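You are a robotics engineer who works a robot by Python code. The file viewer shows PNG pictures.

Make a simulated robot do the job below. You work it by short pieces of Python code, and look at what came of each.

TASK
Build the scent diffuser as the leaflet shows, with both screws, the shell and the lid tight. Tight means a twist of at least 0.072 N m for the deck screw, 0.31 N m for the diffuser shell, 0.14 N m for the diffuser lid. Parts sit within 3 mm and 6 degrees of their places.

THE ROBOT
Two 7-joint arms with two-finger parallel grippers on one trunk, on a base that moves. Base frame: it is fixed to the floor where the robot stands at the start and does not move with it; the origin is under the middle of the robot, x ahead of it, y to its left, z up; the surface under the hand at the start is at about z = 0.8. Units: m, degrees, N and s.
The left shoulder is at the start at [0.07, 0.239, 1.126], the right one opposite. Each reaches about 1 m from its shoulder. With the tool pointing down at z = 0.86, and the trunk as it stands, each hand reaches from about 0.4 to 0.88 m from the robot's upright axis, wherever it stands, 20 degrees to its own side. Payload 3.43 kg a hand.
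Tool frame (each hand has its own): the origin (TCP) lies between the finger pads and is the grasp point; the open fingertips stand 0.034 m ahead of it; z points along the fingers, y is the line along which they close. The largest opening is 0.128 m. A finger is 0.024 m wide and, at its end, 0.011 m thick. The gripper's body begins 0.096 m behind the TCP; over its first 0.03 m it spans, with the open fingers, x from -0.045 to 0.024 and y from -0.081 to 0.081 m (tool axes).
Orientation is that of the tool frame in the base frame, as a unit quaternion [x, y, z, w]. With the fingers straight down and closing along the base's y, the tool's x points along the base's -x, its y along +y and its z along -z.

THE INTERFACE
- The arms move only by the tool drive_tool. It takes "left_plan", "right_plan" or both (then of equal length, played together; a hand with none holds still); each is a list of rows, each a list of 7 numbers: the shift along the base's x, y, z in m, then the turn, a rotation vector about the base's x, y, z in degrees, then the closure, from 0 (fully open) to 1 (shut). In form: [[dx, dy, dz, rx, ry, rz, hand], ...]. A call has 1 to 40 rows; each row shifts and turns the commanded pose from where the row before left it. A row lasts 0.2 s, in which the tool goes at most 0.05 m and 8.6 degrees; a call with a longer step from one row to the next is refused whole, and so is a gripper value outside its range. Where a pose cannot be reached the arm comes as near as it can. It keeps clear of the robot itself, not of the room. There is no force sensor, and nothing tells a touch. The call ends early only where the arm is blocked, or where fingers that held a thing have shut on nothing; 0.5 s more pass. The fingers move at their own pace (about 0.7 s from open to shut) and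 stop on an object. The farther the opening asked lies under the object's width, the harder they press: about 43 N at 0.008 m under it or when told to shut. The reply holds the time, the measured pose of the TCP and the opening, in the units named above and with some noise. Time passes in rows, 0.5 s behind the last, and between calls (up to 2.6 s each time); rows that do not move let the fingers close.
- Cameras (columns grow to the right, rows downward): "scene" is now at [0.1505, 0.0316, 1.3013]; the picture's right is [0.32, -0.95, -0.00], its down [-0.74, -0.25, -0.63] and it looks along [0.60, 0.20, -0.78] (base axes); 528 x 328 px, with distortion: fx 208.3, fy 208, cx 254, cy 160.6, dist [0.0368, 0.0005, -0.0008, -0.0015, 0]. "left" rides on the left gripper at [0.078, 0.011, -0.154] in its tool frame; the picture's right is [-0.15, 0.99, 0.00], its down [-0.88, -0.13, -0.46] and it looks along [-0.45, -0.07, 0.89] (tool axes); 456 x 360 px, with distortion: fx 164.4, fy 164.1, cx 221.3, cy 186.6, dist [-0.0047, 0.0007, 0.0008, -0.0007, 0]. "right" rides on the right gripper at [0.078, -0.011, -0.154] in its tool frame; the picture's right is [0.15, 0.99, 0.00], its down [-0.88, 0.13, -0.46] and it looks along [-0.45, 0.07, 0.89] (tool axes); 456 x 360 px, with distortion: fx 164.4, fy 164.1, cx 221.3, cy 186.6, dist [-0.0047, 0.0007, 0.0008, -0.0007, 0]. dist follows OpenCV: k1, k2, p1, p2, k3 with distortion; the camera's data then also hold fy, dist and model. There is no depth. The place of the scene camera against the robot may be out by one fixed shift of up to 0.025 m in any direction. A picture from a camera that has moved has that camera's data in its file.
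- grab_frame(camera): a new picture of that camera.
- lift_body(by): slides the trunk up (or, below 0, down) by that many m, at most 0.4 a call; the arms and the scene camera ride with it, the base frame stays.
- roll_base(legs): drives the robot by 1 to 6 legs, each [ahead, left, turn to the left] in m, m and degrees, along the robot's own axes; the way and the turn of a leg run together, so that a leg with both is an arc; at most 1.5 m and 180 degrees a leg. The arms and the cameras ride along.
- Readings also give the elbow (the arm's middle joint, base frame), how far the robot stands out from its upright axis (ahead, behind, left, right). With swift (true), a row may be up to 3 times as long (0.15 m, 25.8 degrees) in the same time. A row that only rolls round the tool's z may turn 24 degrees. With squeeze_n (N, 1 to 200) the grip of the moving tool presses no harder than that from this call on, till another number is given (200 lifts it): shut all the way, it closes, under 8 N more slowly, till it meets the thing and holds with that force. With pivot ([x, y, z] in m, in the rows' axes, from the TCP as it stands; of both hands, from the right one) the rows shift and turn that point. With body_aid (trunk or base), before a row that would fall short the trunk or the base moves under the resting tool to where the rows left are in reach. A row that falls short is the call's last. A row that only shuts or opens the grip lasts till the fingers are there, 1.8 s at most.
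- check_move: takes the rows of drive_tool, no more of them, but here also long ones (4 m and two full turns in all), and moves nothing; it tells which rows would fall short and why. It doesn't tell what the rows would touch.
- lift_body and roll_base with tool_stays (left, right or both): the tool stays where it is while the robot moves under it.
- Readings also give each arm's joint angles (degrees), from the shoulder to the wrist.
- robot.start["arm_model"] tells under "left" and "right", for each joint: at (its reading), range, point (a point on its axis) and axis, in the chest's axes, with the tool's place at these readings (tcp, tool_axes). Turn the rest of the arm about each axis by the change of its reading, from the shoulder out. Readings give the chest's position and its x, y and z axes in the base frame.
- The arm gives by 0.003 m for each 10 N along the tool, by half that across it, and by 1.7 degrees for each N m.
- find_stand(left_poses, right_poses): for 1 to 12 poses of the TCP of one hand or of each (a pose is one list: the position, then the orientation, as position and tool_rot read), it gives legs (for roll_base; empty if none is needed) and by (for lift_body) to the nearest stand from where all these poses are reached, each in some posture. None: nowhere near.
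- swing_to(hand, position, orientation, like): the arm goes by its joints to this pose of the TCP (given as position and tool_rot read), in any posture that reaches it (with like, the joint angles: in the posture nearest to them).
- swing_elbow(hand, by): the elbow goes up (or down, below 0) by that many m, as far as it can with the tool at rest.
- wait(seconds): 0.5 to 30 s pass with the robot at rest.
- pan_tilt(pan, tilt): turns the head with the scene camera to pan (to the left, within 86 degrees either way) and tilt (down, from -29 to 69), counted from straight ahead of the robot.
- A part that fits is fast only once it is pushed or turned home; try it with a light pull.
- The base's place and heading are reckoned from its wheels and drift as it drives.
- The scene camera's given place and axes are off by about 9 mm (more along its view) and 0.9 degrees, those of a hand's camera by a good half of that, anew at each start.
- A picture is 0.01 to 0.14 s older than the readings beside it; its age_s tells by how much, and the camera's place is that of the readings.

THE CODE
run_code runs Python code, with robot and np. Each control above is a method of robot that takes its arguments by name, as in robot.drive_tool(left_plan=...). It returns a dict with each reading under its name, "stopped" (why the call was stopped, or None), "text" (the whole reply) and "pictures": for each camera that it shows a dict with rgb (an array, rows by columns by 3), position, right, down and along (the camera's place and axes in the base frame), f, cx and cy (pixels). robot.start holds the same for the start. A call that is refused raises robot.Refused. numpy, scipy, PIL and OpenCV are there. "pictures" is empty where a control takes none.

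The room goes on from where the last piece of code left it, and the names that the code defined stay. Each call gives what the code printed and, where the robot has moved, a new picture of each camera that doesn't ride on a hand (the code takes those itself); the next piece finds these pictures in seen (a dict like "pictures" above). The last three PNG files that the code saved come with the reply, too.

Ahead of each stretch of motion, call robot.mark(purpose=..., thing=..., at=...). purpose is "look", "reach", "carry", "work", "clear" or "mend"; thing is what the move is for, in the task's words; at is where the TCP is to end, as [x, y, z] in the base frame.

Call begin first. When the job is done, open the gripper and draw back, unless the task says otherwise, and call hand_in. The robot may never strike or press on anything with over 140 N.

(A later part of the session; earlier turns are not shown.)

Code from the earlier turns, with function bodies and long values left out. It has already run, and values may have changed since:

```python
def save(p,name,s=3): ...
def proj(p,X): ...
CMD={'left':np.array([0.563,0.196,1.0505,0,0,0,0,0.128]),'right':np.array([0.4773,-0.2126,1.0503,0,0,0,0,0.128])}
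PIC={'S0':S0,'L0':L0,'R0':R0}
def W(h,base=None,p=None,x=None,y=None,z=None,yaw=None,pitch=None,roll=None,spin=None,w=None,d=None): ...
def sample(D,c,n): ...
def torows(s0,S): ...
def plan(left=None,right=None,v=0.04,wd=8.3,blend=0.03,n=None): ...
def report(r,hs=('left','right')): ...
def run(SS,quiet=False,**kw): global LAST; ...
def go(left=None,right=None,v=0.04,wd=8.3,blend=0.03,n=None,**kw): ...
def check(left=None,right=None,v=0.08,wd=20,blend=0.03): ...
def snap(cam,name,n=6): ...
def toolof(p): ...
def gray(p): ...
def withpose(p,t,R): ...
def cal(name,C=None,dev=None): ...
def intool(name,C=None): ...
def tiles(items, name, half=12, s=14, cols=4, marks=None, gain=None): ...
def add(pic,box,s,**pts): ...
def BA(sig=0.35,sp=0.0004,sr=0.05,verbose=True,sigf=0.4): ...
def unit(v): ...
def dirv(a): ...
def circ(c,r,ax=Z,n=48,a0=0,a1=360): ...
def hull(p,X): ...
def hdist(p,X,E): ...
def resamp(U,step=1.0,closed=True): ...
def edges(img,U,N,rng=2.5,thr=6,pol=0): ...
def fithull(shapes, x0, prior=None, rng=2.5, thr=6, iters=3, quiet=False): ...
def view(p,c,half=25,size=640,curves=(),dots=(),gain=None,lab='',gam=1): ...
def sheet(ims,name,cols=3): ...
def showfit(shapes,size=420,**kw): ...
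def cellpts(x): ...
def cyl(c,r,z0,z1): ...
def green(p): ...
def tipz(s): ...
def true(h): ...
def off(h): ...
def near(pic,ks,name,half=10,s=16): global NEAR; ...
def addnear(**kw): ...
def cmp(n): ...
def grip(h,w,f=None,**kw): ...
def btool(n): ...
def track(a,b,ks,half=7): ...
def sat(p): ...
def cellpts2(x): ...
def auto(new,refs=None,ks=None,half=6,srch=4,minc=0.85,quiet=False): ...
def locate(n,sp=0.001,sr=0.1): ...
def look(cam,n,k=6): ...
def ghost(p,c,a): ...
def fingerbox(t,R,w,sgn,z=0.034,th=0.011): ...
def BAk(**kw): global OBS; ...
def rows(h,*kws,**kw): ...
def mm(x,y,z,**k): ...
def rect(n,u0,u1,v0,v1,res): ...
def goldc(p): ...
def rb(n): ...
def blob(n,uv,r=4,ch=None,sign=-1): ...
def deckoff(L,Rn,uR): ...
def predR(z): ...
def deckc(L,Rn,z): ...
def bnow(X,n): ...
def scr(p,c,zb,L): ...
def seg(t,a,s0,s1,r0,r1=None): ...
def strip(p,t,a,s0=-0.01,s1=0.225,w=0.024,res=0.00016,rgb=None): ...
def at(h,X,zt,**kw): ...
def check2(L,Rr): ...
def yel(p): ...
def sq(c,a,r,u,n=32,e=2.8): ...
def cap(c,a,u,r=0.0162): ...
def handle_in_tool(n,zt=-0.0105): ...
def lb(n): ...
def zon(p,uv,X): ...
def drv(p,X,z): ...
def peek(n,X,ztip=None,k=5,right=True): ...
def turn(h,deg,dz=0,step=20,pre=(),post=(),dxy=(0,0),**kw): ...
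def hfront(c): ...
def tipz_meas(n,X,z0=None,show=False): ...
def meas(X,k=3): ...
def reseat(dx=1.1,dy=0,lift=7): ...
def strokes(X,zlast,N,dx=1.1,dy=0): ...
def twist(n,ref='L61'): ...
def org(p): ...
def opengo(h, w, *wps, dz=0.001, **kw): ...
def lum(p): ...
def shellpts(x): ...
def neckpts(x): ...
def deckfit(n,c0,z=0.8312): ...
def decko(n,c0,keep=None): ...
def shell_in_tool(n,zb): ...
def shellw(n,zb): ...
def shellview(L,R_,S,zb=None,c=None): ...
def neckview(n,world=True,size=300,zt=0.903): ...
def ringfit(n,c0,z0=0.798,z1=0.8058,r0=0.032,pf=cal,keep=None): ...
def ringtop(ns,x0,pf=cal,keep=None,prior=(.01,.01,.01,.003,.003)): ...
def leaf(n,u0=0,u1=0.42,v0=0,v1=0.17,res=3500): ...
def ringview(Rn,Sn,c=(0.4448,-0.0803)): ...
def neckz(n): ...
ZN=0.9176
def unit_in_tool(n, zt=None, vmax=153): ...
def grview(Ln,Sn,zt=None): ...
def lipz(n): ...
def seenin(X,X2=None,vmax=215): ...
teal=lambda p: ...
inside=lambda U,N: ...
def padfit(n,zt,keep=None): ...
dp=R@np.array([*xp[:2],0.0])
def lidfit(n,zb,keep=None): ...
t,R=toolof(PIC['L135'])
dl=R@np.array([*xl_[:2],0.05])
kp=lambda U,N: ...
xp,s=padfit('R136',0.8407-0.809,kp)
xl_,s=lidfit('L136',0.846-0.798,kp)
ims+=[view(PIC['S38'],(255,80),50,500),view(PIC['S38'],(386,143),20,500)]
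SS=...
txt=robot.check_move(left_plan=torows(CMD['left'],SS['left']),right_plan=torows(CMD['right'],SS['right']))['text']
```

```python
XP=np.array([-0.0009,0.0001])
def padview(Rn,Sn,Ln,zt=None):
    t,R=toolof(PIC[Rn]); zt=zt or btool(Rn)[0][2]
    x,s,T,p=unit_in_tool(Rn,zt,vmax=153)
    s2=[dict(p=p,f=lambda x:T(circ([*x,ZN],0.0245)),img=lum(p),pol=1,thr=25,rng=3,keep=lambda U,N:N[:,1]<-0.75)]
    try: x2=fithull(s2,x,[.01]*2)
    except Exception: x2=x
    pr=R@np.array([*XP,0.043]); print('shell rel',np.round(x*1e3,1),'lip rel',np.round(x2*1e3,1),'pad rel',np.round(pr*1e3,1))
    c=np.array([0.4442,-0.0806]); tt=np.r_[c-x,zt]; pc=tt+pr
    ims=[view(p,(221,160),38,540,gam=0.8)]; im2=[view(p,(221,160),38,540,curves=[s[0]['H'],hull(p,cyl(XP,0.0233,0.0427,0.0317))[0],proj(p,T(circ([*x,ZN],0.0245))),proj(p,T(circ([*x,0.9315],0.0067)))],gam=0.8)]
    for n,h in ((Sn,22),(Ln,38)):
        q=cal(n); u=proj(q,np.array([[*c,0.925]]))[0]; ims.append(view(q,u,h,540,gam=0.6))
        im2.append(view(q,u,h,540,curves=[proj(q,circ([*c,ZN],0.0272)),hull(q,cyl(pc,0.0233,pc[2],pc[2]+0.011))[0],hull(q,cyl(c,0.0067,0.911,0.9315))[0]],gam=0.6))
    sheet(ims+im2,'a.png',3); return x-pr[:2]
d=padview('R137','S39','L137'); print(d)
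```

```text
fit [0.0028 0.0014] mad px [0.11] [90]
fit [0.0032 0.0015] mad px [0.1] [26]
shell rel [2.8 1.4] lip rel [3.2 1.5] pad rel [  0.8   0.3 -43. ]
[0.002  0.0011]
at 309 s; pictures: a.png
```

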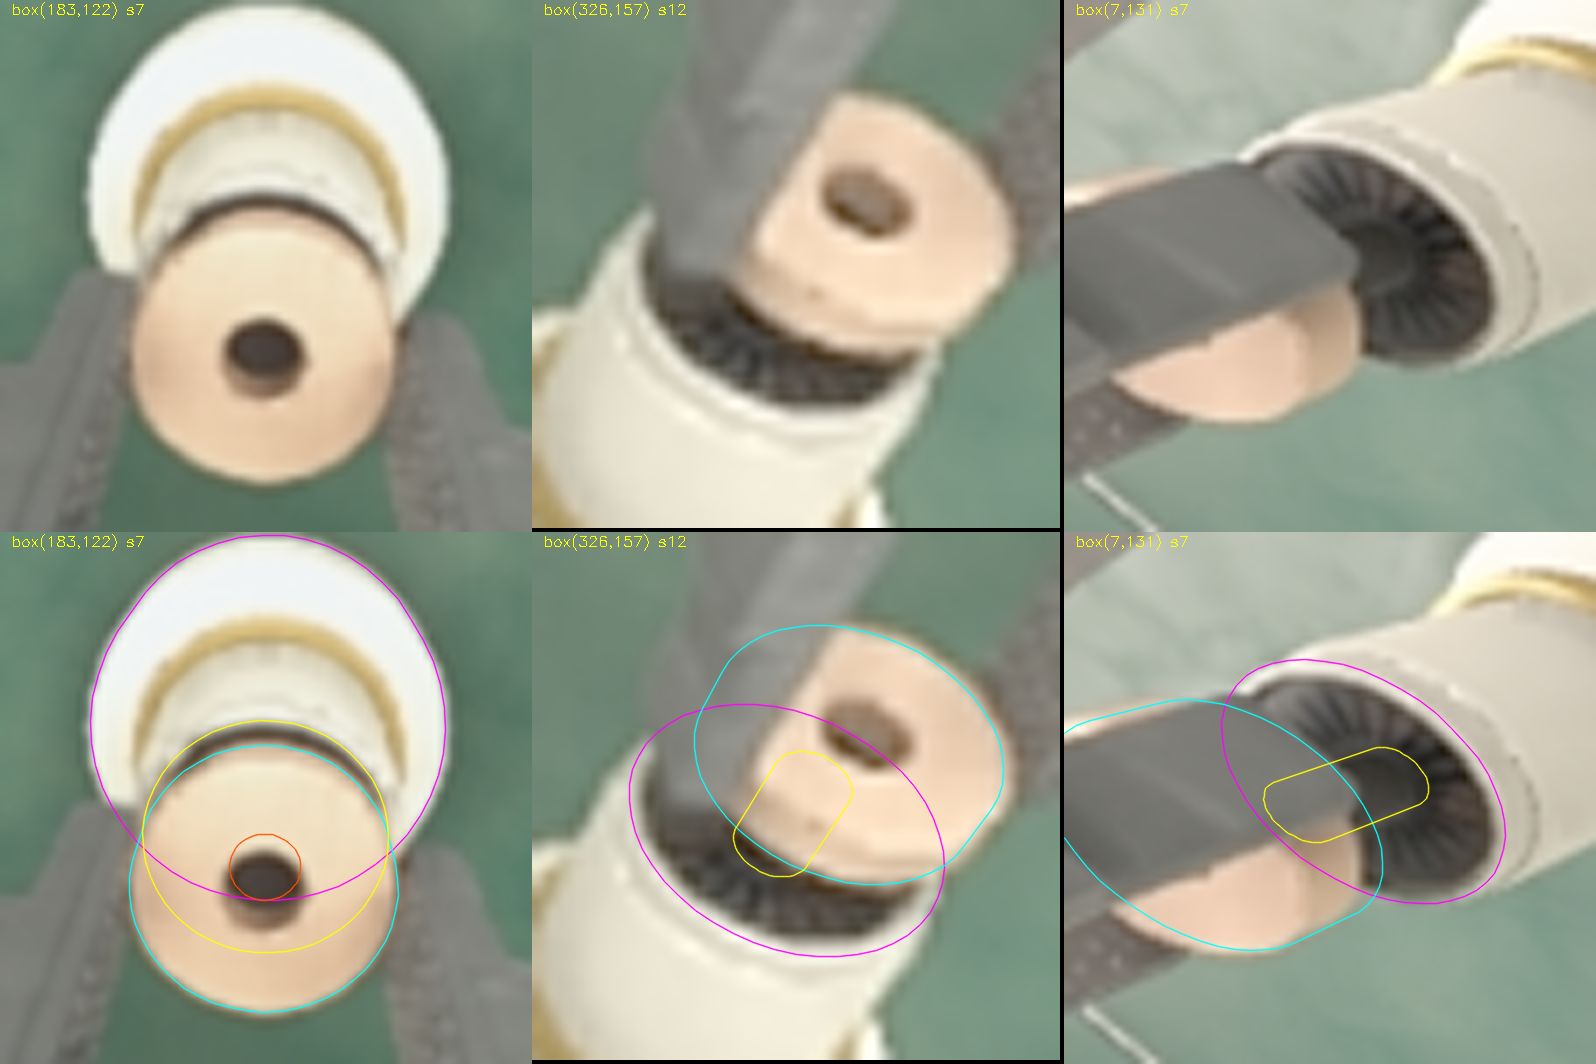

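```python
rows('right',mm(1.4,0.7,-2),mm(0.3,0.2,-3))
pl=look('left','L138'); pr=look('right','R138'); ps=snap('scene','S40')
d=padview('R138','S40','L138'); print(d)
```

```text
right t 309.7 pos [0.4444, -0.0807, 0.9786] err mm [-3.5  0.6  2.6] deg [-0.25  0.07 -0.3 ] w 0.0453 j [101.1, 28.8, -87.0, 126.1, -77.4, 91.2, -102.1]
L138 tool [0.4995 0.1658 0.9906] vs cmd mm [-0.5  0.8  0.6] [ 0.01  0.1  -0.33]
L138 n 15 med err 0.35 [('c4', np.float64(0.8))]
L138 BA-cmd [-2.3  0.3  0.2] cam-cmd [-0.5  0.8  0.6] read-cmd [-2.1 -0.3 -0.6]
   tcp [0.4977 0.1653 0.9902] rot err [-0.08  0.2  -0.33]
R138 tool [ 0.4459 -0.0805  0.9771] vs cmd mm [-2.   0.8  1.1] [-0.15  0.03 -0.21]
R138 n 12 med err 0.26 []
R138 BA-cmd [-3.9  0.5  1. ] cam-cmd [-2.   0.8  1.1] read-cmd [-3.5  0.6  2.6]
   tcp [ 0.444  -0.0808  0.977 ] rot err [-0.12  0.09 -0.24]
fit [0.0001 0.0003] mad px [0.11] [93]
fit [0.0005 0.0004] mad px [0.09] [27]
shell rel [0.1 0.3] lip rel [0.5 0.4] pad rel [  0.8   0.3 -43. ]
[-0.0007  0.    ]
at 310 s; pictures: scene, a.png
```

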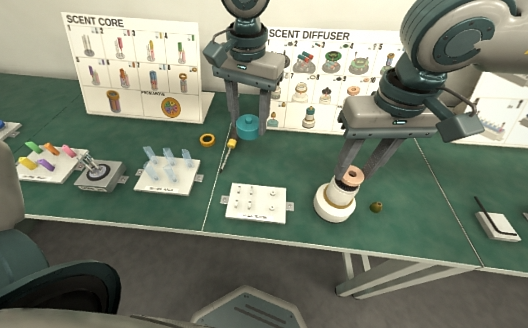

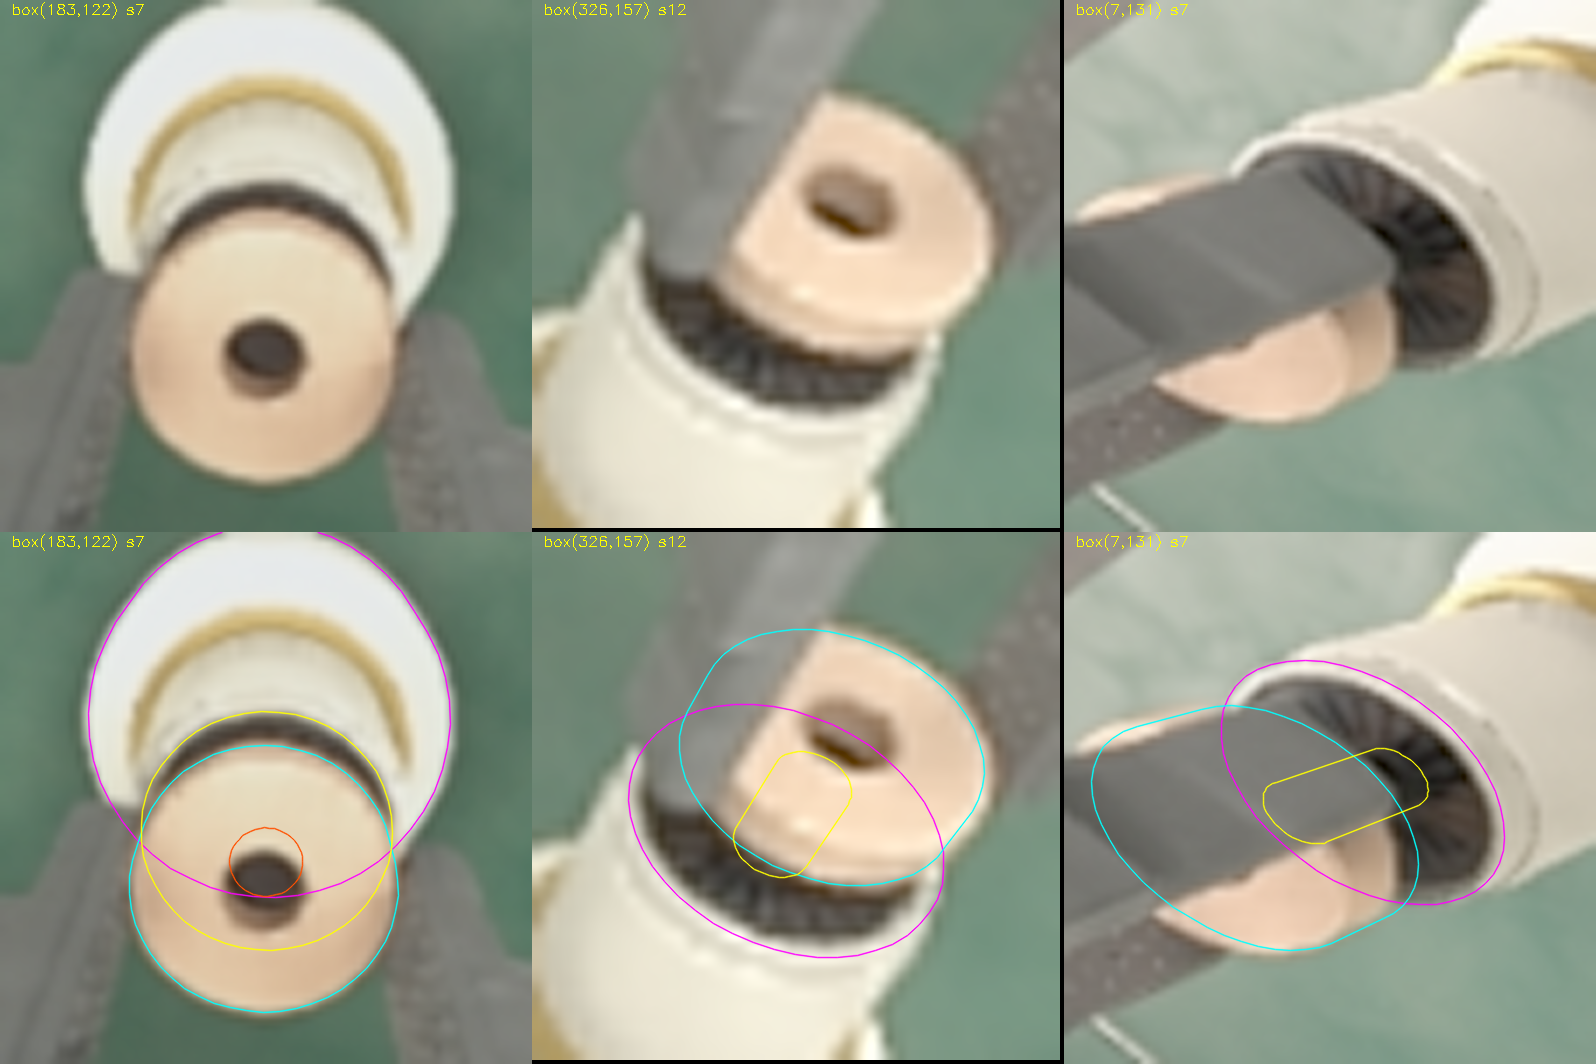

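```python
XP=np.array([-0.0002,0.0])
rows('right',mm(0,0.1,-3),mm(0,0,-3),mm(0,0,-3),mm(0,0,-3))
pl=look('left','L139'); pr=look('right','R139'); ps=snap('scene','S41')
d=padview('R139','S41','L139'); print(d)
```

```text
right t 310.9 pos [0.446, -0.0813, 0.9661] err mm [-1.9 -0.1  2.1] deg [-0.25  0.07 -0.3 ] w 0.0453 j [99.9, 28.8, -87.7, 126.3, -78.9, 90.8, -102.0]
L139 tool [0.4996 0.1658 0.9906] vs cmd mm [-0.4  0.8  0.6] [ 0.    0.1  -0.33]
L139 n 15 med err 0.36 [('c4', np.float64(0.8))]
L139 BA-cmd [-2.3  0.3  0.3] cam-cmd [-0.4  0.8  0.6] read-cmd [-2.1 -0.2 -0.6]
   tcp [0.4977 0.1653 0.9903] rot err [-0.08  0.2  -0.33]
R139 tool [ 0.4467 -0.0788  0.9656] vs cmd mm [-1.2  2.4  1.6] [-0.24  0.01 -0.23]
R139 n 12 med err 0.28 []
R139 BA-cmd [-3.1  0.7  1.5] cam-cmd [-1.2  2.4  1.6] read-cmd [-1.9 -0.1  2.1]
   tcp [ 0.4448 -0.0805  0.9655] rot err [-0.19  0.08 -0.24]
fit [-0.0007  0.    ] mad px [0.11] [94]
fit [-0.0005  0.0004] mad px [0.09] [28]
shell rel [-0.7  0. ] lip rel [-0.5  0.4] pad rel [  0.2  -0.1 -43. ]
[-0.0009  0.0001]
at 311 s; pictures: scene, a.png
```

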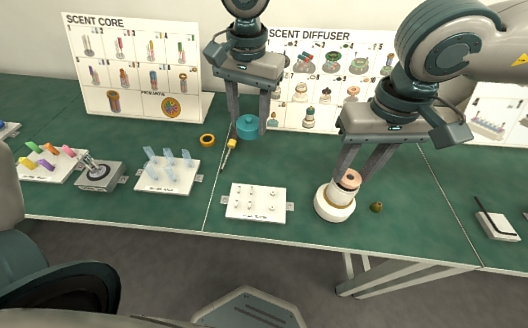

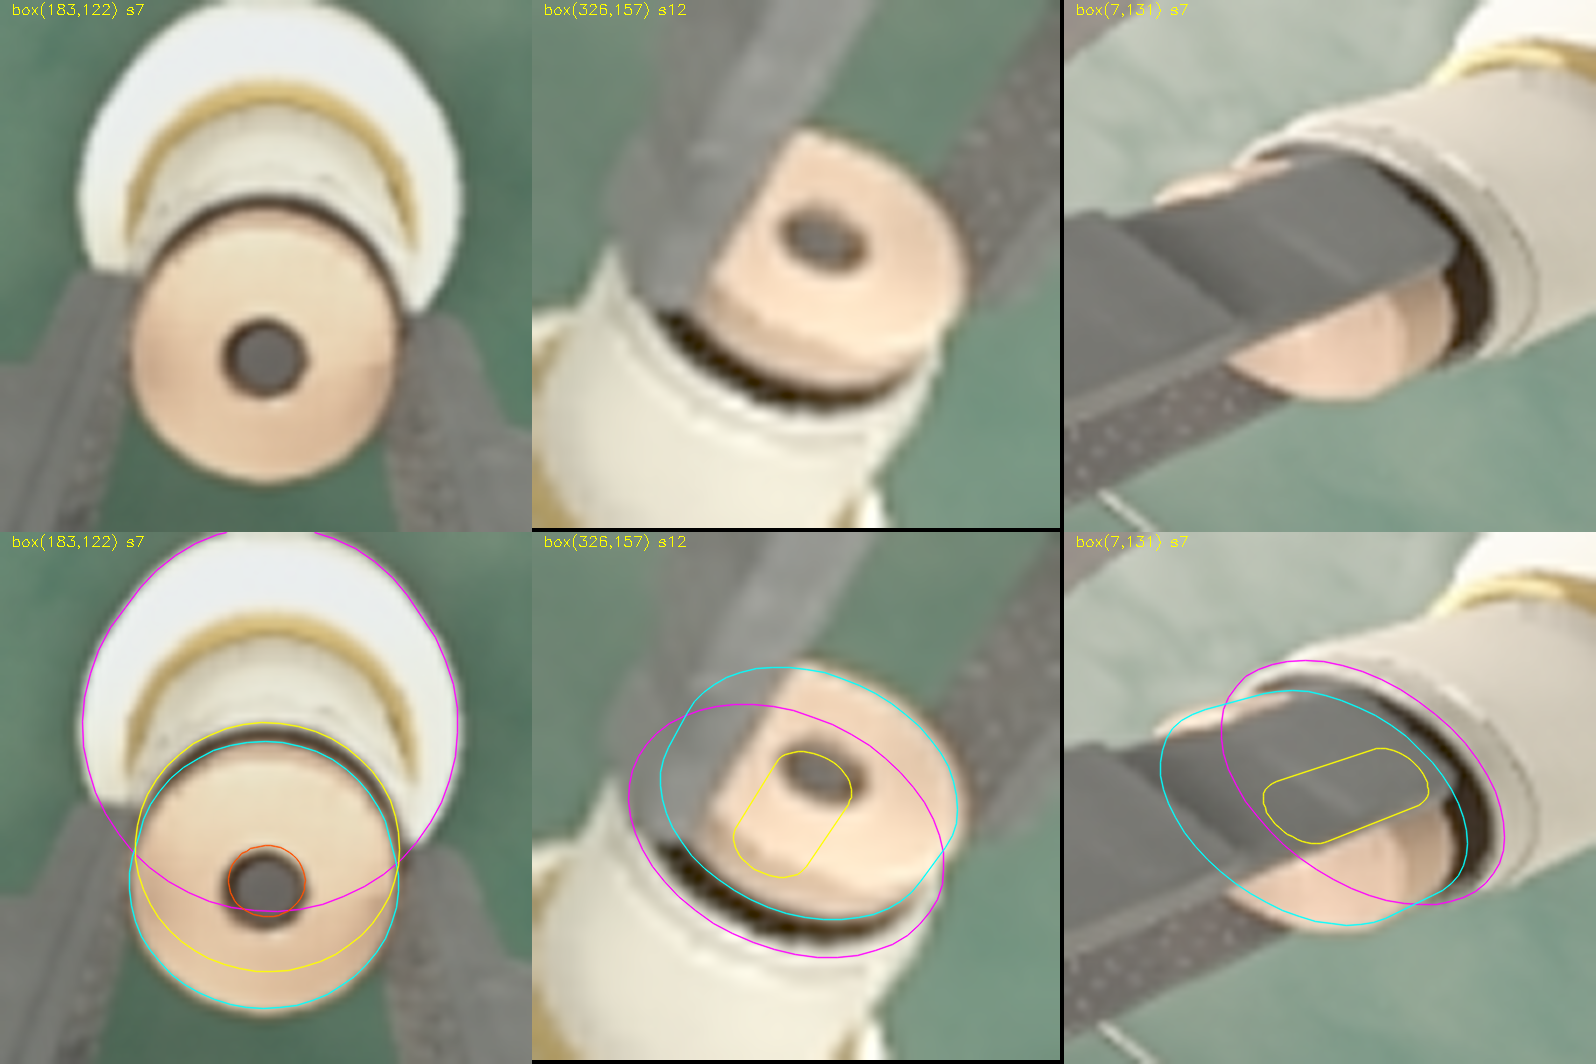

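```python
rows('right',mm(-0.3,0,-3),mm(0,0,-3),mm(0,0,-3),mm(0,0,-3),mm(0,0,-1.5))
pl=look('left','L140'); pr=look('right','R140'); ps=snap('scene','S42')
d=padview('R140','S42','L140'); print(d)
```

```text
right t 312.2 pos [0.4463, -0.0799, 0.9561] err mm [-1.3  1.3  5.6] deg [-0.36  0.05 -0.08] w 0.0448 j [98.8, 28.8, -88.3, 126.6, -80.4, 90.4, -101.9]
L140 tool [0.499  0.1659 0.9908] vs cmd mm [-1.   0.9  0.8] [-0.01  0.06 -0.33]
L140 n 15 med err 0.35 []
L140 BA-cmd [-2.8  0.4  0.5] cam-cmd [-1.   0.9  0.8] read-cmd [-2.7 -0.1 -0.4]
   tcp [0.4972 0.1654 0.9905] rot err [-0.09  0.17 -0.33]
R140 tool [ 0.4475 -0.0797  0.9564] vs cmd mm [-0.1  1.5  5.9] [-0.3  -0.07 -0.11]
R140 n 12 med err 0.26 []
R140 BA-cmd [-3.3  0.4  5.1] cam-cmd [-0.1  1.5  5.9] read-cmd [-1.3  1.3  5.6]
   tcp [ 0.4443 -0.0808  0.9556] rot err [-0.29 -0.01 -0.14]
fit [-0.0001  0.0002] mad px [0.19] [94]
fit [-0.0005  0.0003] mad px [0.13] [27]
shell rel [-0.1  0.2] lip rel [-0.5  0.3] pad rel [  0.2  -0.2 -43. ]
[-0.0004  0.0003]
at 312 s; pictures: scene, a.png
```

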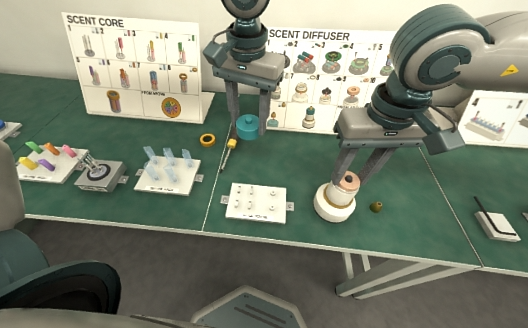

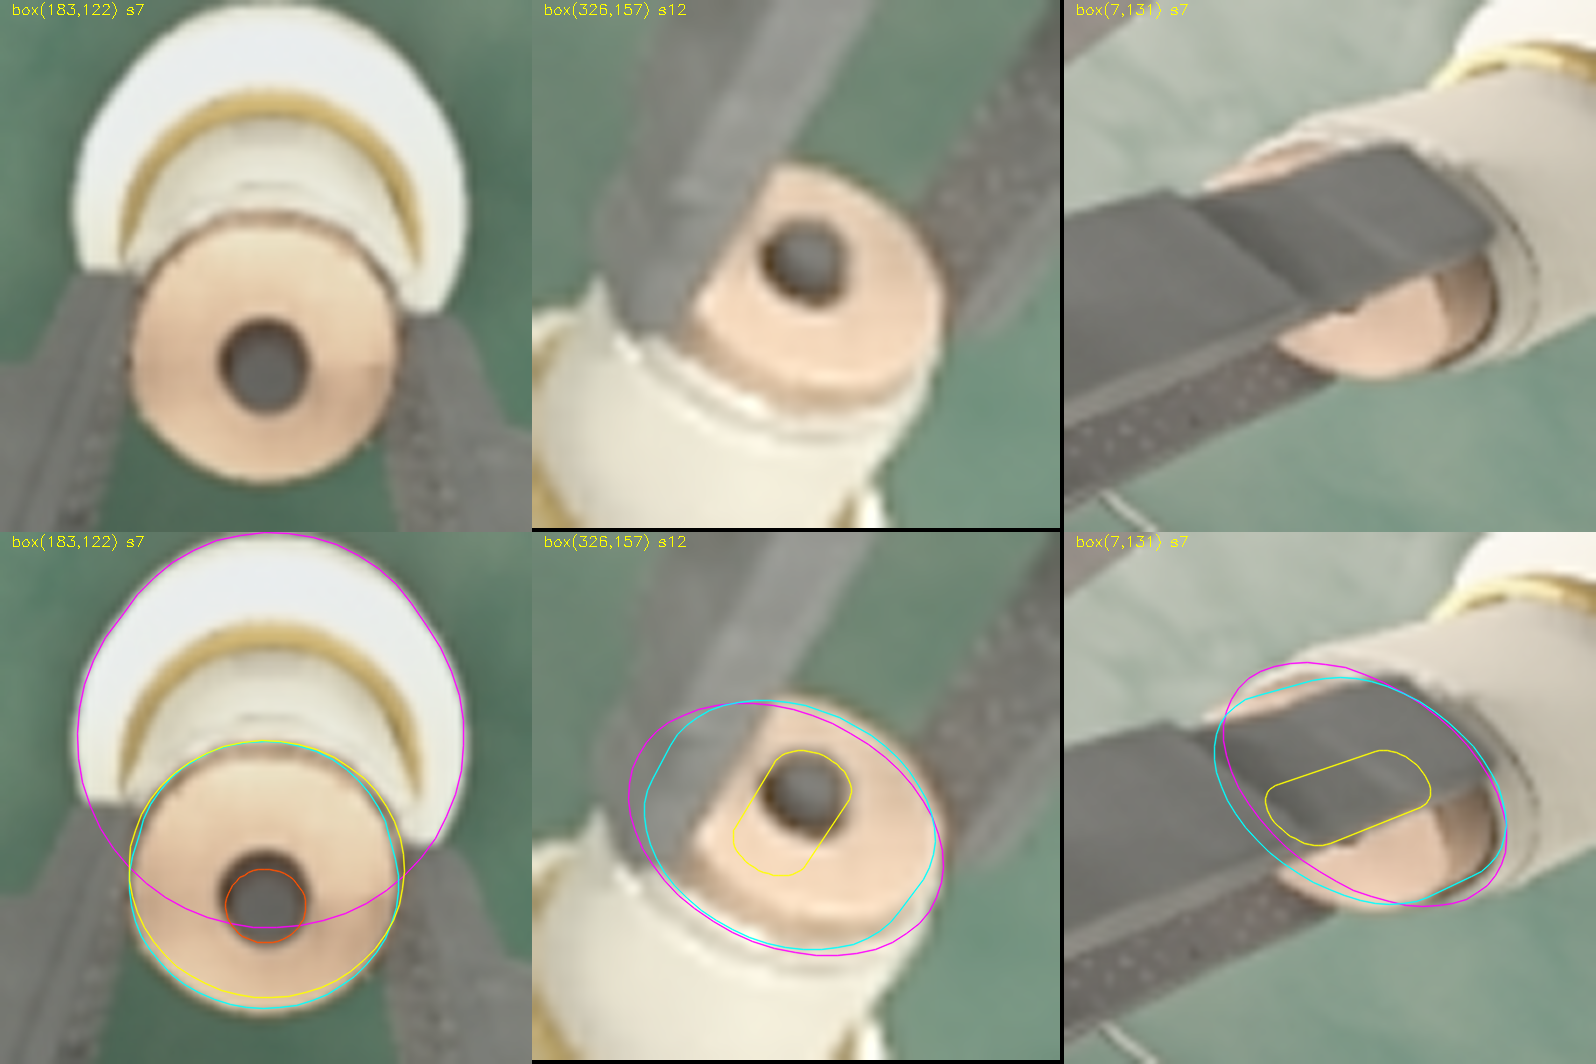

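```python
robot.mark(purpose='clear',thing='pad',at=[0.4442,-0.0806,0.958])
rows('right',mm(0,0,4.5),dict(w=0.056))
pl=look('left','L141'); pr=look('right','R141'); ps=snap('scene','S43')
d=padview('R141','S43','L141'); print(d)
```

```text
right t 313.0 pos [0.4465, -0.08, 0.9562] err mm [-1.1  1.2  1.2] deg [-0.27  0.19 -0.08] w 0.0561 j [98.8, 28.8, -88.2, 126.6, -80.2, 90.5, -101.9]
L141 tool [0.4992 0.1658 0.9912] vs cmd mm [-0.8  0.8  1.2] [ 0.01  0.08 -0.32]
L141 n 15 med err 0.32 [('c4', np.float64(0.8))]
L141 BA-cmd [-2.6  0.3  0.7] cam-cmd [-0.8  0.8  1.2] read-cmd [-2.4 -0.2 -0.1]
   tcp [0.4974 0.1653 0.9907] rot err [-0.07  0.19 -0.34]
R141 tool [ 0.4451 -0.0789  0.956 ] vs cmd mm [-2.5  2.3  1. ] [-0.18  0.12 -0.18]
R141 n 12 med err 0.27 []
R141 BA-cmd [-3.1  0.3  0.5] cam-cmd [-2.5  2.3  1. ] read-cmd [-1.1  1.2  1.2]
   tcp [ 0.4445 -0.0809  0.9555] rot err [-0.2   0.16 -0.18]
fit [-0.0005  0.0003] mad px [0.2] [93]
fit [-0.0007  0.0002] mad px [0.1] [23]
shell rel [-0.5  0.3] lip rel [-0.7  0.2] pad rel [  0.1  -0.1 -43. ]
[-0.0006  0.0004]
at 313 s; pictures: scene, a.png
```

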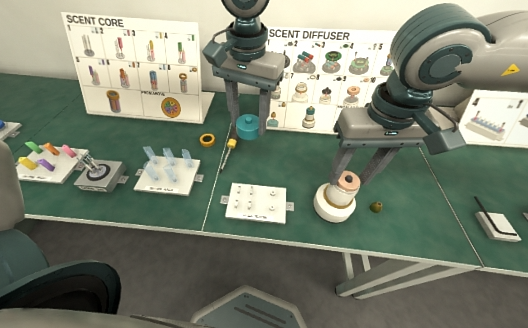

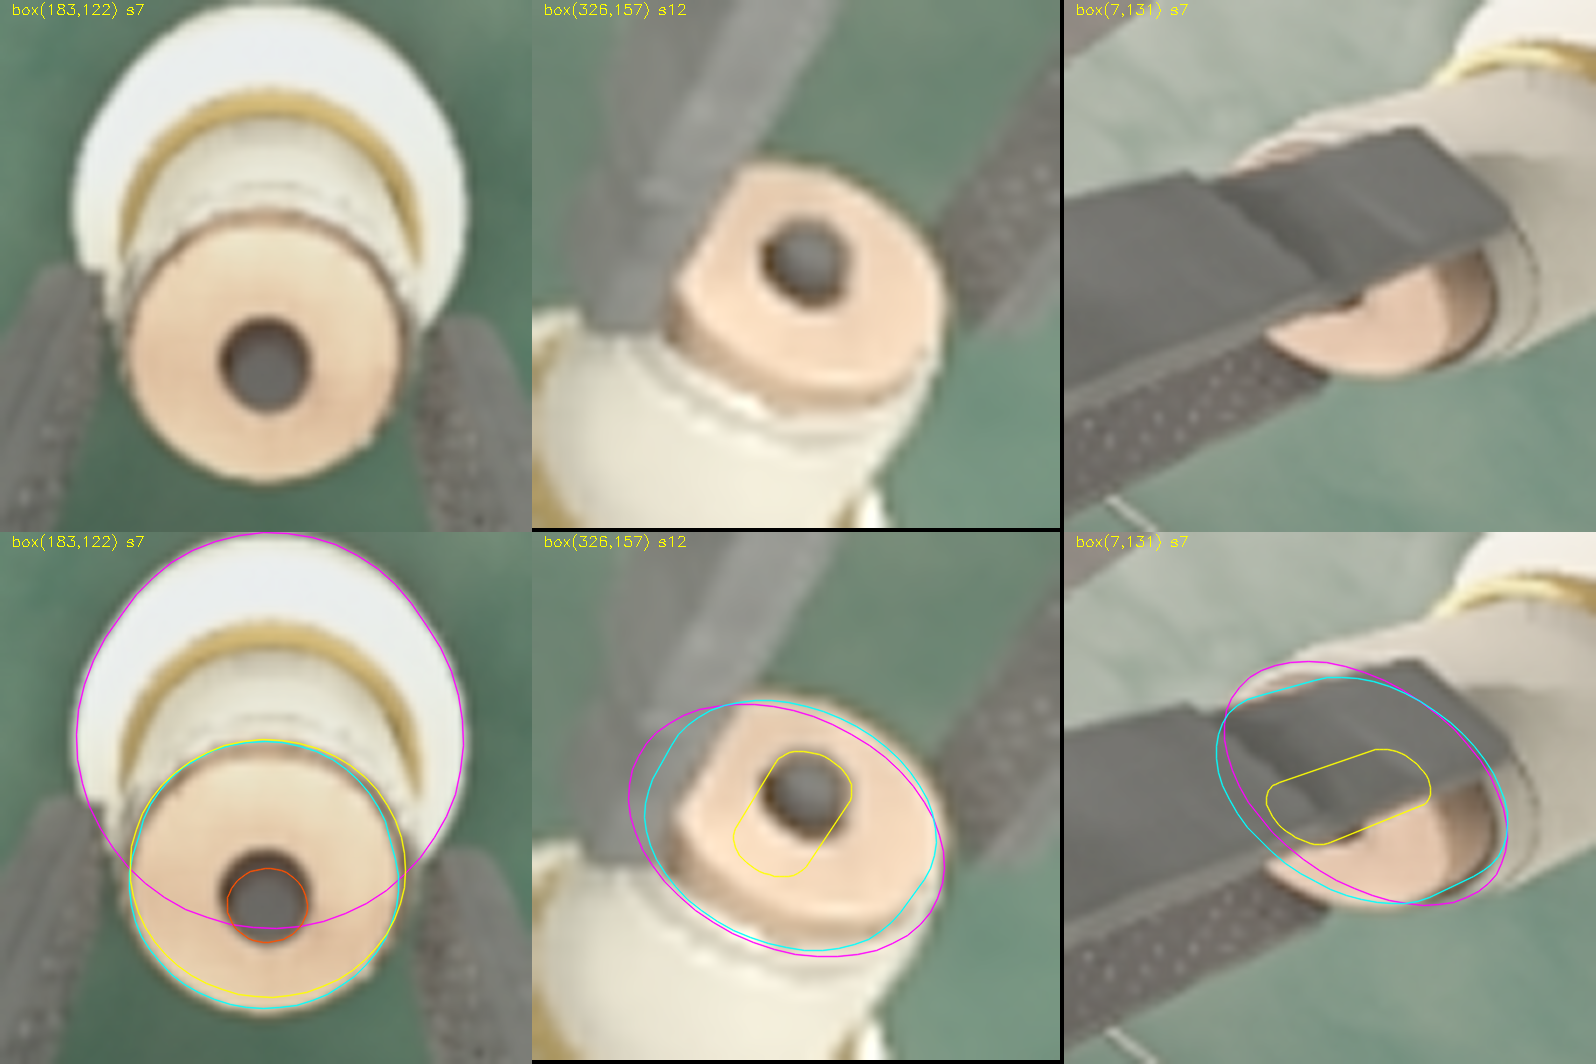

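```python
# peg length from earlier pictures: disc-top outline and peg-top outline in the same picture
ims=[]
for n in ('L111','L112','L116','L117'):
    p=cal(n); im=lum(p)
    s=[dict(p=p,f=lambda x:circ([x[0],x[1],0.8015],0.0236),img=green(p),pol=1,thr=2,rng=3),
       dict(p=p,f=lambda x:circ([x[0],x[1],0.8015+x[2]],0.0064),img=im,pol=-1,thr=2,rng=2)]
    x=fithull(s,[0.516,0.049,0.0195],[.01]*3); ims+=showfit(s,size=400,gam=0.6)
for n in ('L113','L27b','L32','R121'):
    p=cal(n); im=lum(p); u=unit(np.diff(proj(p,np.array([[0.708,-0.217,0.809],[0.708,-0.217,0.798]])),axis=0)[0])
    s=[dict(p=p,f=lambda x:circ([x[0],x[1],0.798+x[2]],x[3]),img=im,pol=-1,thr=8,rng=2.5,keep=inside),
       dict(p=p,f=lambda x:circ([x[0],x[1],0.798],x[3]),img=p['rgb'][...,0].astype(np.float32),pol=-1,thr=4,rng=2.5,keep=lambda U,N,u=u:N@u>0.6)]
    x=fithull(s,[0.708,-0.217,0.011,0.023],[.01]*4); ims+=showfit(s,size=400,gam=0.7)
for n in ('R141','S43'):
    p=cal(n); im=lum(p); u=unit(np.diff(proj(p,np.array([[0.444,-0.08,0.92],[0.444,-0.08,0.93]])),axis=0)[0])
    s=[dict(p=p,f=lambda x:circ([x[0],x[1],0.9245],x[3]),img=im,pol=-1,thr=8,rng=2),
       dict(p=p,f=lambda x:circ([x[0],x[1],0.9245+x[2]],0.0066),img=im,pol=1,thr=8,rng=2,keep=lambda U,N,u=u:N@u>0.6)]
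    x=fithull(s,[0.4445,-0.0806,0.008,0.023],[.01]*4); ims+=showfit(s,size=400,gam=0.7)
sheet(ims,'a.png',4)
```

```text
fit [0.5168 0.0494 0.0203] mad px [0.5, 0.4] [112, 34]
fit [0.5163 0.0494 0.0205] mad px [0.5, 0.32] [103, 31]
fit [0.5167 0.0495 0.0204] mad px [0.5, 0.39] [109, 32]
fit [0.5164 0.0494 0.0209] mad px [0.41, 0.36] [93, 27]
fit [ 0.7093 -0.2172  0.01    0.0237] mad px [0.1, 0.09] [102, 35]
fit [ 0.7093 -0.218   0.0099  0.0238] mad px [0.1, 0.1] [119, 38]
fit [ 0.7086 -0.2176  0.01    0.0237] mad px [0.11, 0.11] [85, 30]
fit [ 0.7093 -0.2181  0.0102  0.0239] mad px [0.08, 0.0] [57, 19]
fit [ 0.4445 -0.0807  0.0079  0.0235] mad px [0.2, 0.19] [118, 10]
fit [ 0.4444 -0.0817  0.007   0.0236] mad px [0.1, 0.29] [54, 7]
at 313 s; pictures: a.png
```

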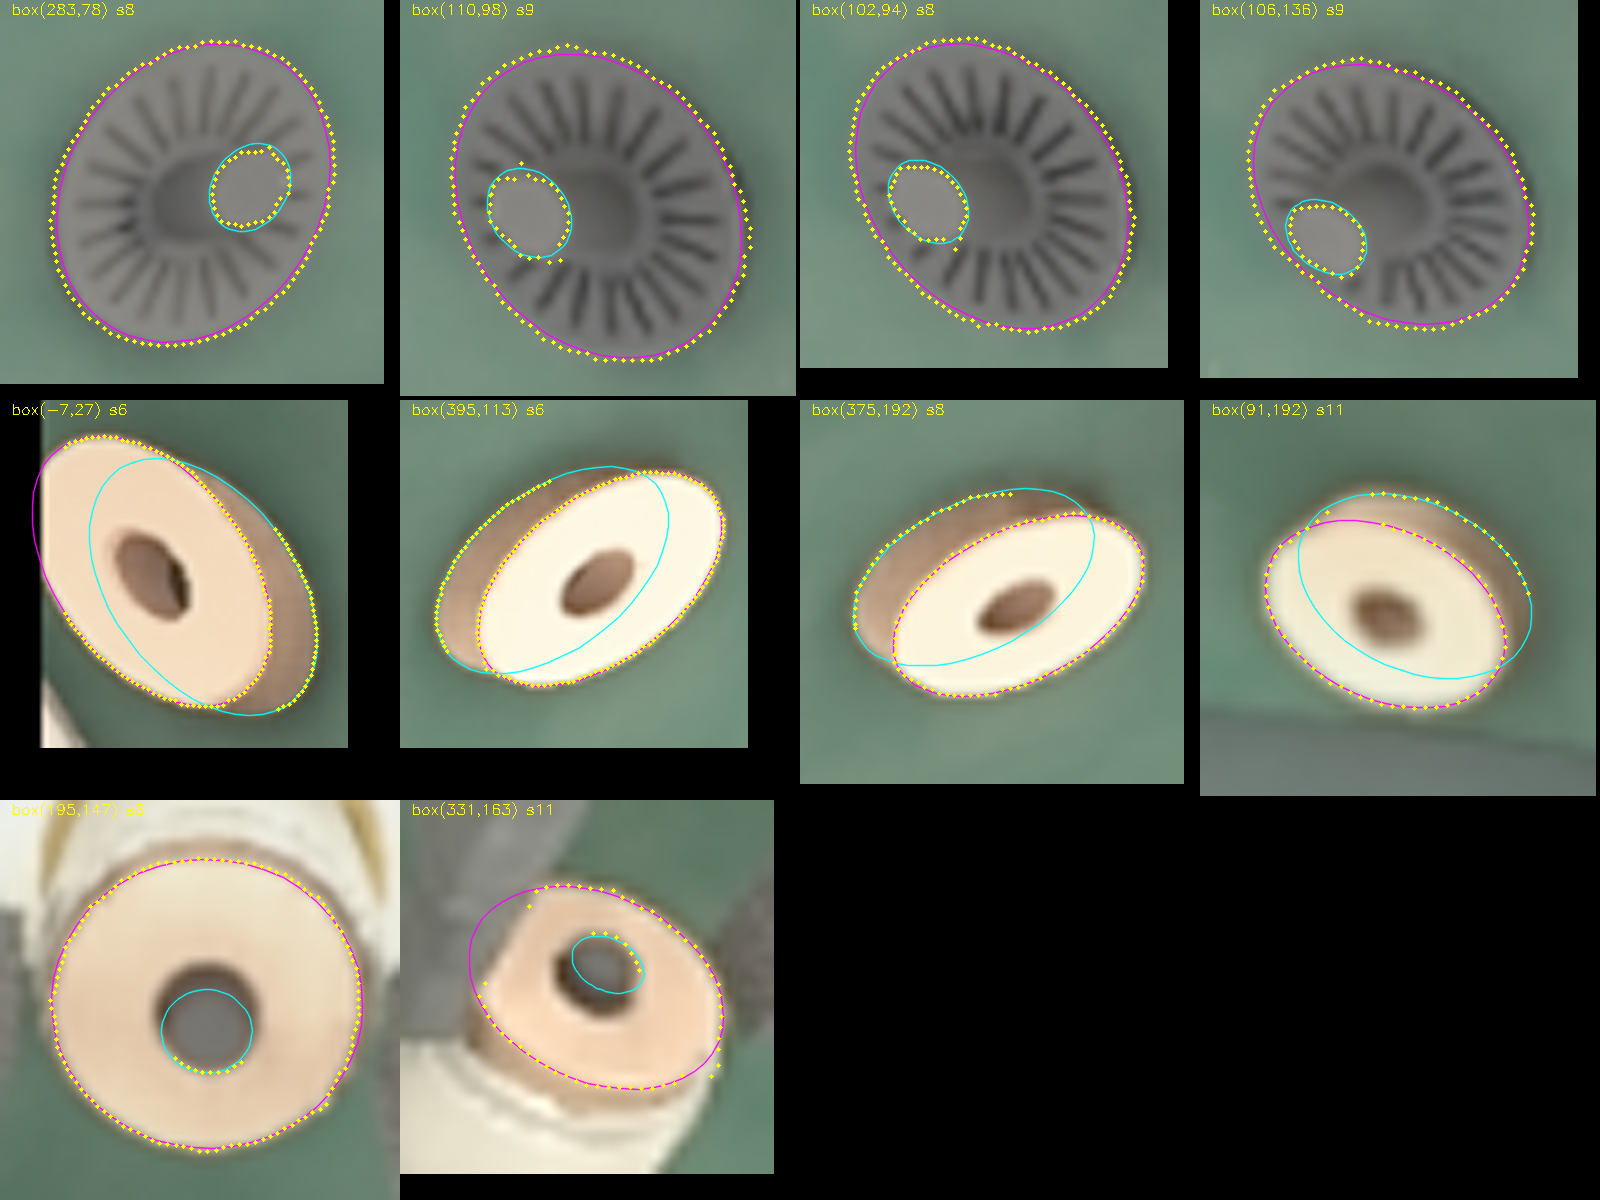

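```python
robot.mark(purpose='work',thing='pad',at=[0.4442,-0.0806,0.959])
rows('right',mm(0,0,7),mm(0,0,4),mm(0,0,0),dict(w=0.021),mm(0,0,-4),mm(0,0,-4),mm(0,0,-3),mm(0,0,-2.5))
pl=look('left','L142'); pr=look('right','R142'); ps=snap('scene','S44')
sheet([view(PIC[n],(348,179),22,540,gam=0.7,lab=n) for n in ('S43','S44')]+[view(PIC[n],(55,169),30,540,gam=0.7,lab=n) for n in ('L141','L142')],'a.png',2)
```

```text
right t 316.3 pos [0.4453, -0.08, 0.9632] err mm [-2.3  1.2 10.7] deg [ 0.02 -0.11 -0.08] w 0.021 j [99.7, 28.9, -88.2, 126.4, -79.5, 90.2, -102.2]
L142 tool [0.4977 0.1664 0.9904] vs cmd mm [-2.3  1.4  0.4] [ 0.01  0.05 -0.22]
L142 n 15 med err 0.31 [('c4', np.float64(0.8))]
L142 BA-cmd [-3.4  0.6  0.8] cam-cmd [-2.3  1.4  0.4] read-cmd [-1.5  2.1 -0.2]
   tcp [0.4966 0.1656 0.9908] rot err [-0.1   0.14 -0.3 ]
R142 tool [ 0.4465 -0.0797  0.9625] vs cmd mm [-1.1  1.5 10. ] [ 0.04 -0.1  -0.24]
R142 n 12 med err 0.22 []
R142 BA-cmd [-3.5  0.8  9.7] cam-cmd [-1.1  1.5 10. ] read-cmd [-2.3  1.2 10.7]
   tcp [ 0.4441 -0.0804  0.9622] rot err [ 0.06 -0.05 -0.19]
at 316 s; pictures: scene, a.png
```

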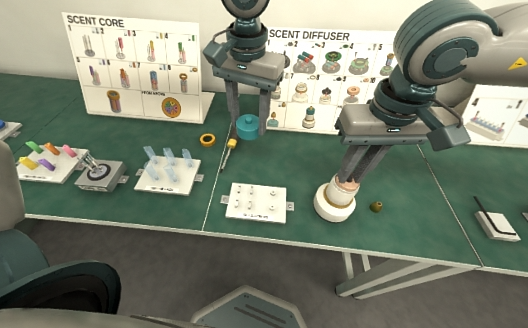

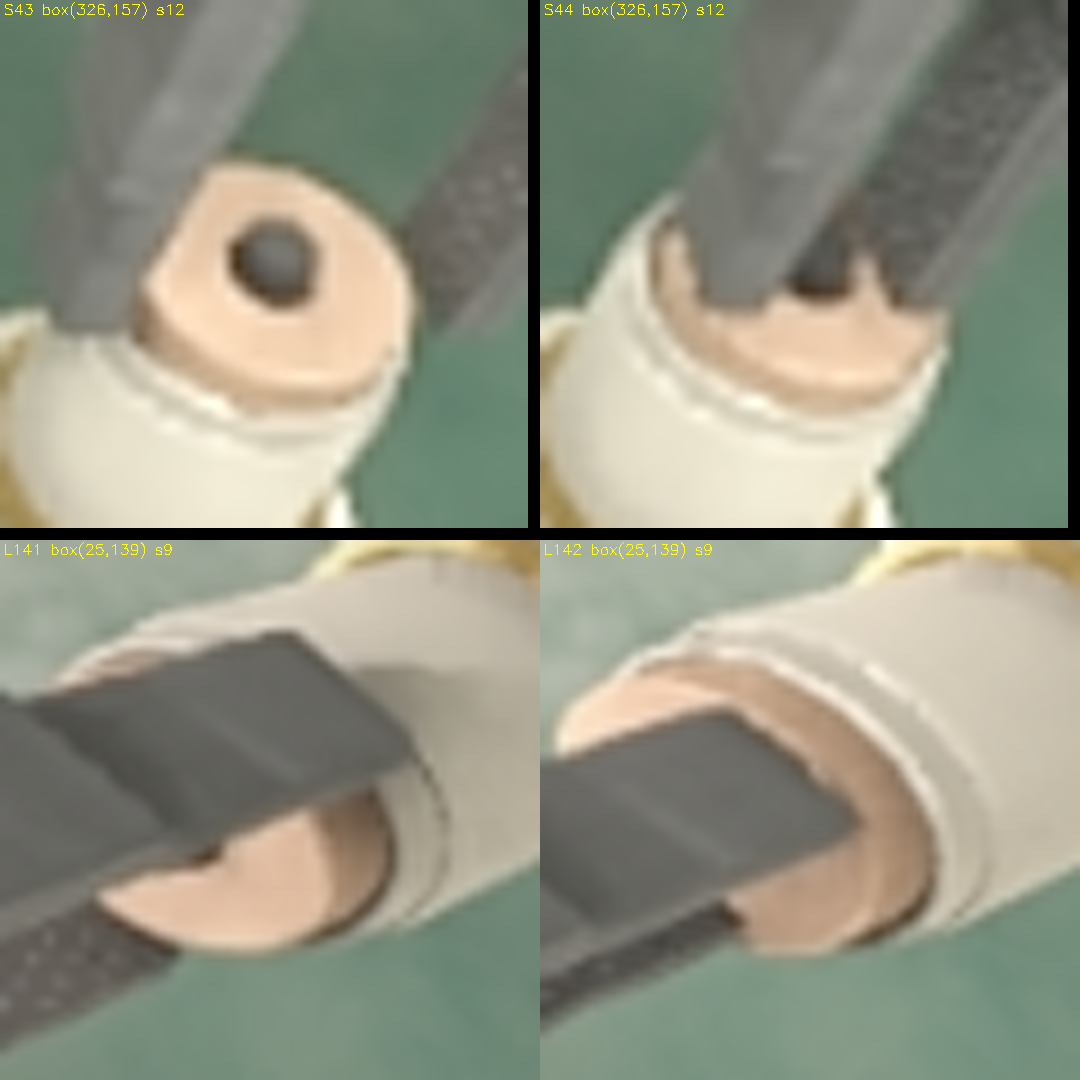

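```python
robot.mark(purpose='reach',thing='nozzle',at=[0.4755,-0.187,0.837])
SS=plan(right=[dict(z=0.99),dict(p=[0.4785,-0.1878,0.975],yaw=-15,w=0.04),dict(z=0.872,yaw=-30,w=0.045)],v=0.035,blend=0.02)
print(np.round(SS['right'],4)); r=run(SS)
pl=look('left','L143'); pr=look('right','R143'); ps=snap('scene','S45')
save(PIC['R143'],'b.png',2)
c=seenin([0.4755,-0.187,0.81]); print([a for a in c if a[1][0]!='S'][:20])
ims=[]
for n in ['R143','R119','S45',c[0][1],c[3][1],c[8][1]]:
    p=cal(n); u=proj(p,np.array([[0.4755,-0.187,0.811]]))[0]; ims.append(view(p,u,24,480,lab=n,gam=0.55,curves=[proj(p,circ([0.4755,-0.187,0.798],0.012)),proj(p,circ([0.4755,-0.187,0.8246],0.0065))]))
sheet(ims,'a.png',3)
```

```text
[[  0.4476  -0.0812   0.9658  20.       0.       0.       0.       0.021 ]
 [  0.4502  -0.0901   0.9871  17.0811   0.       0.       0.       0.0226]
 [  0.4571  -0.1141   0.9854   9.2014   0.       0.       0.       0.0269]
 [  0.4641  -0.1381   0.982    1.3218   0.       0.       0.       0.0311]
 [  0.471   -0.1621   0.9786  -6.5579   0.       0.       0.       0.0354]
 [  0.4773  -0.1836   0.97   -14.4375   0.       0.       0.       0.0395]
 [  0.4785  -0.1878   0.9385 -20.3221   0.       0.       0.       0.0418]
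 [  0.4785  -0.1878   0.9052 -25.1611   0.       0.       0.       0.0434]
 [  0.4785  -0.1878   0.882  -28.5483   0.       0.       0.       0.0445]
 [  0.4785  -0.1878   0.872  -30.       0.       0.       0.       0.045 ]]
right t 319.0 pos [0.4754, -0.1875, 0.8732] err mm [-3.1  0.3  1.2] deg [-0.05  0.25  0.09] w 0.0453 j [93.7, 44.5, -97.3, 127.4, -90.7, 84.6, -67.2]
L143 tool [0.4977 0.165  0.9909] vs cmd mm [-2.3 -0.   0.9] [ 0.05  0.13 -0.15]
L143 n 15 med err 0.39 [('c4', np.float64(0.8))]
L143 BA-cmd [-2.6 -0.2  0.6] cam-cmd [-2.3 -0.   0.9] read-cmd [-0.8  1.  -0.7]
   tcp [0.4974 0.1648 0.9906] rot err [-0.02  0.17 -0.31]
R143 tool [ 0.4771 -0.1897  0.8737] vs cmd mm [-1.4 -1.9  1.7] [0.   0.19 0.04]
R143 n 3 med err 0.40 []
R143 BA-cmd [-4.  -0.   0.5] cam-cmd [-1.4 -1.9  1.7] read-cmd [-3.1  0.3  1.2]
   tcp [ 0.4745 -0.1878  0.8725] rot err [ 0.04  0.24 -0.01]
[(7.5, 'R120'), (7.3, 'R119'), (5.7, 'L94'), (5.7, 'L38'), (5.6, 'L95'), (5.6, 'L93'), (5.6, 'L92'), (5.6, 'L91'), (5.6, 'L82'), (5.6, 'L81'), (5.6, 'L80'), (5.6, 'L79'), (5.6, 'L78'), (5.6, 'L77'), (5.6, 'L76'), (5.6, 'L75'), (5.6, 'L74'), (5.6, 'L73'), (5.6, 'L72'), (5.6, 'L71')]
at 319 s; pictures: scene, b.png, a.png
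```

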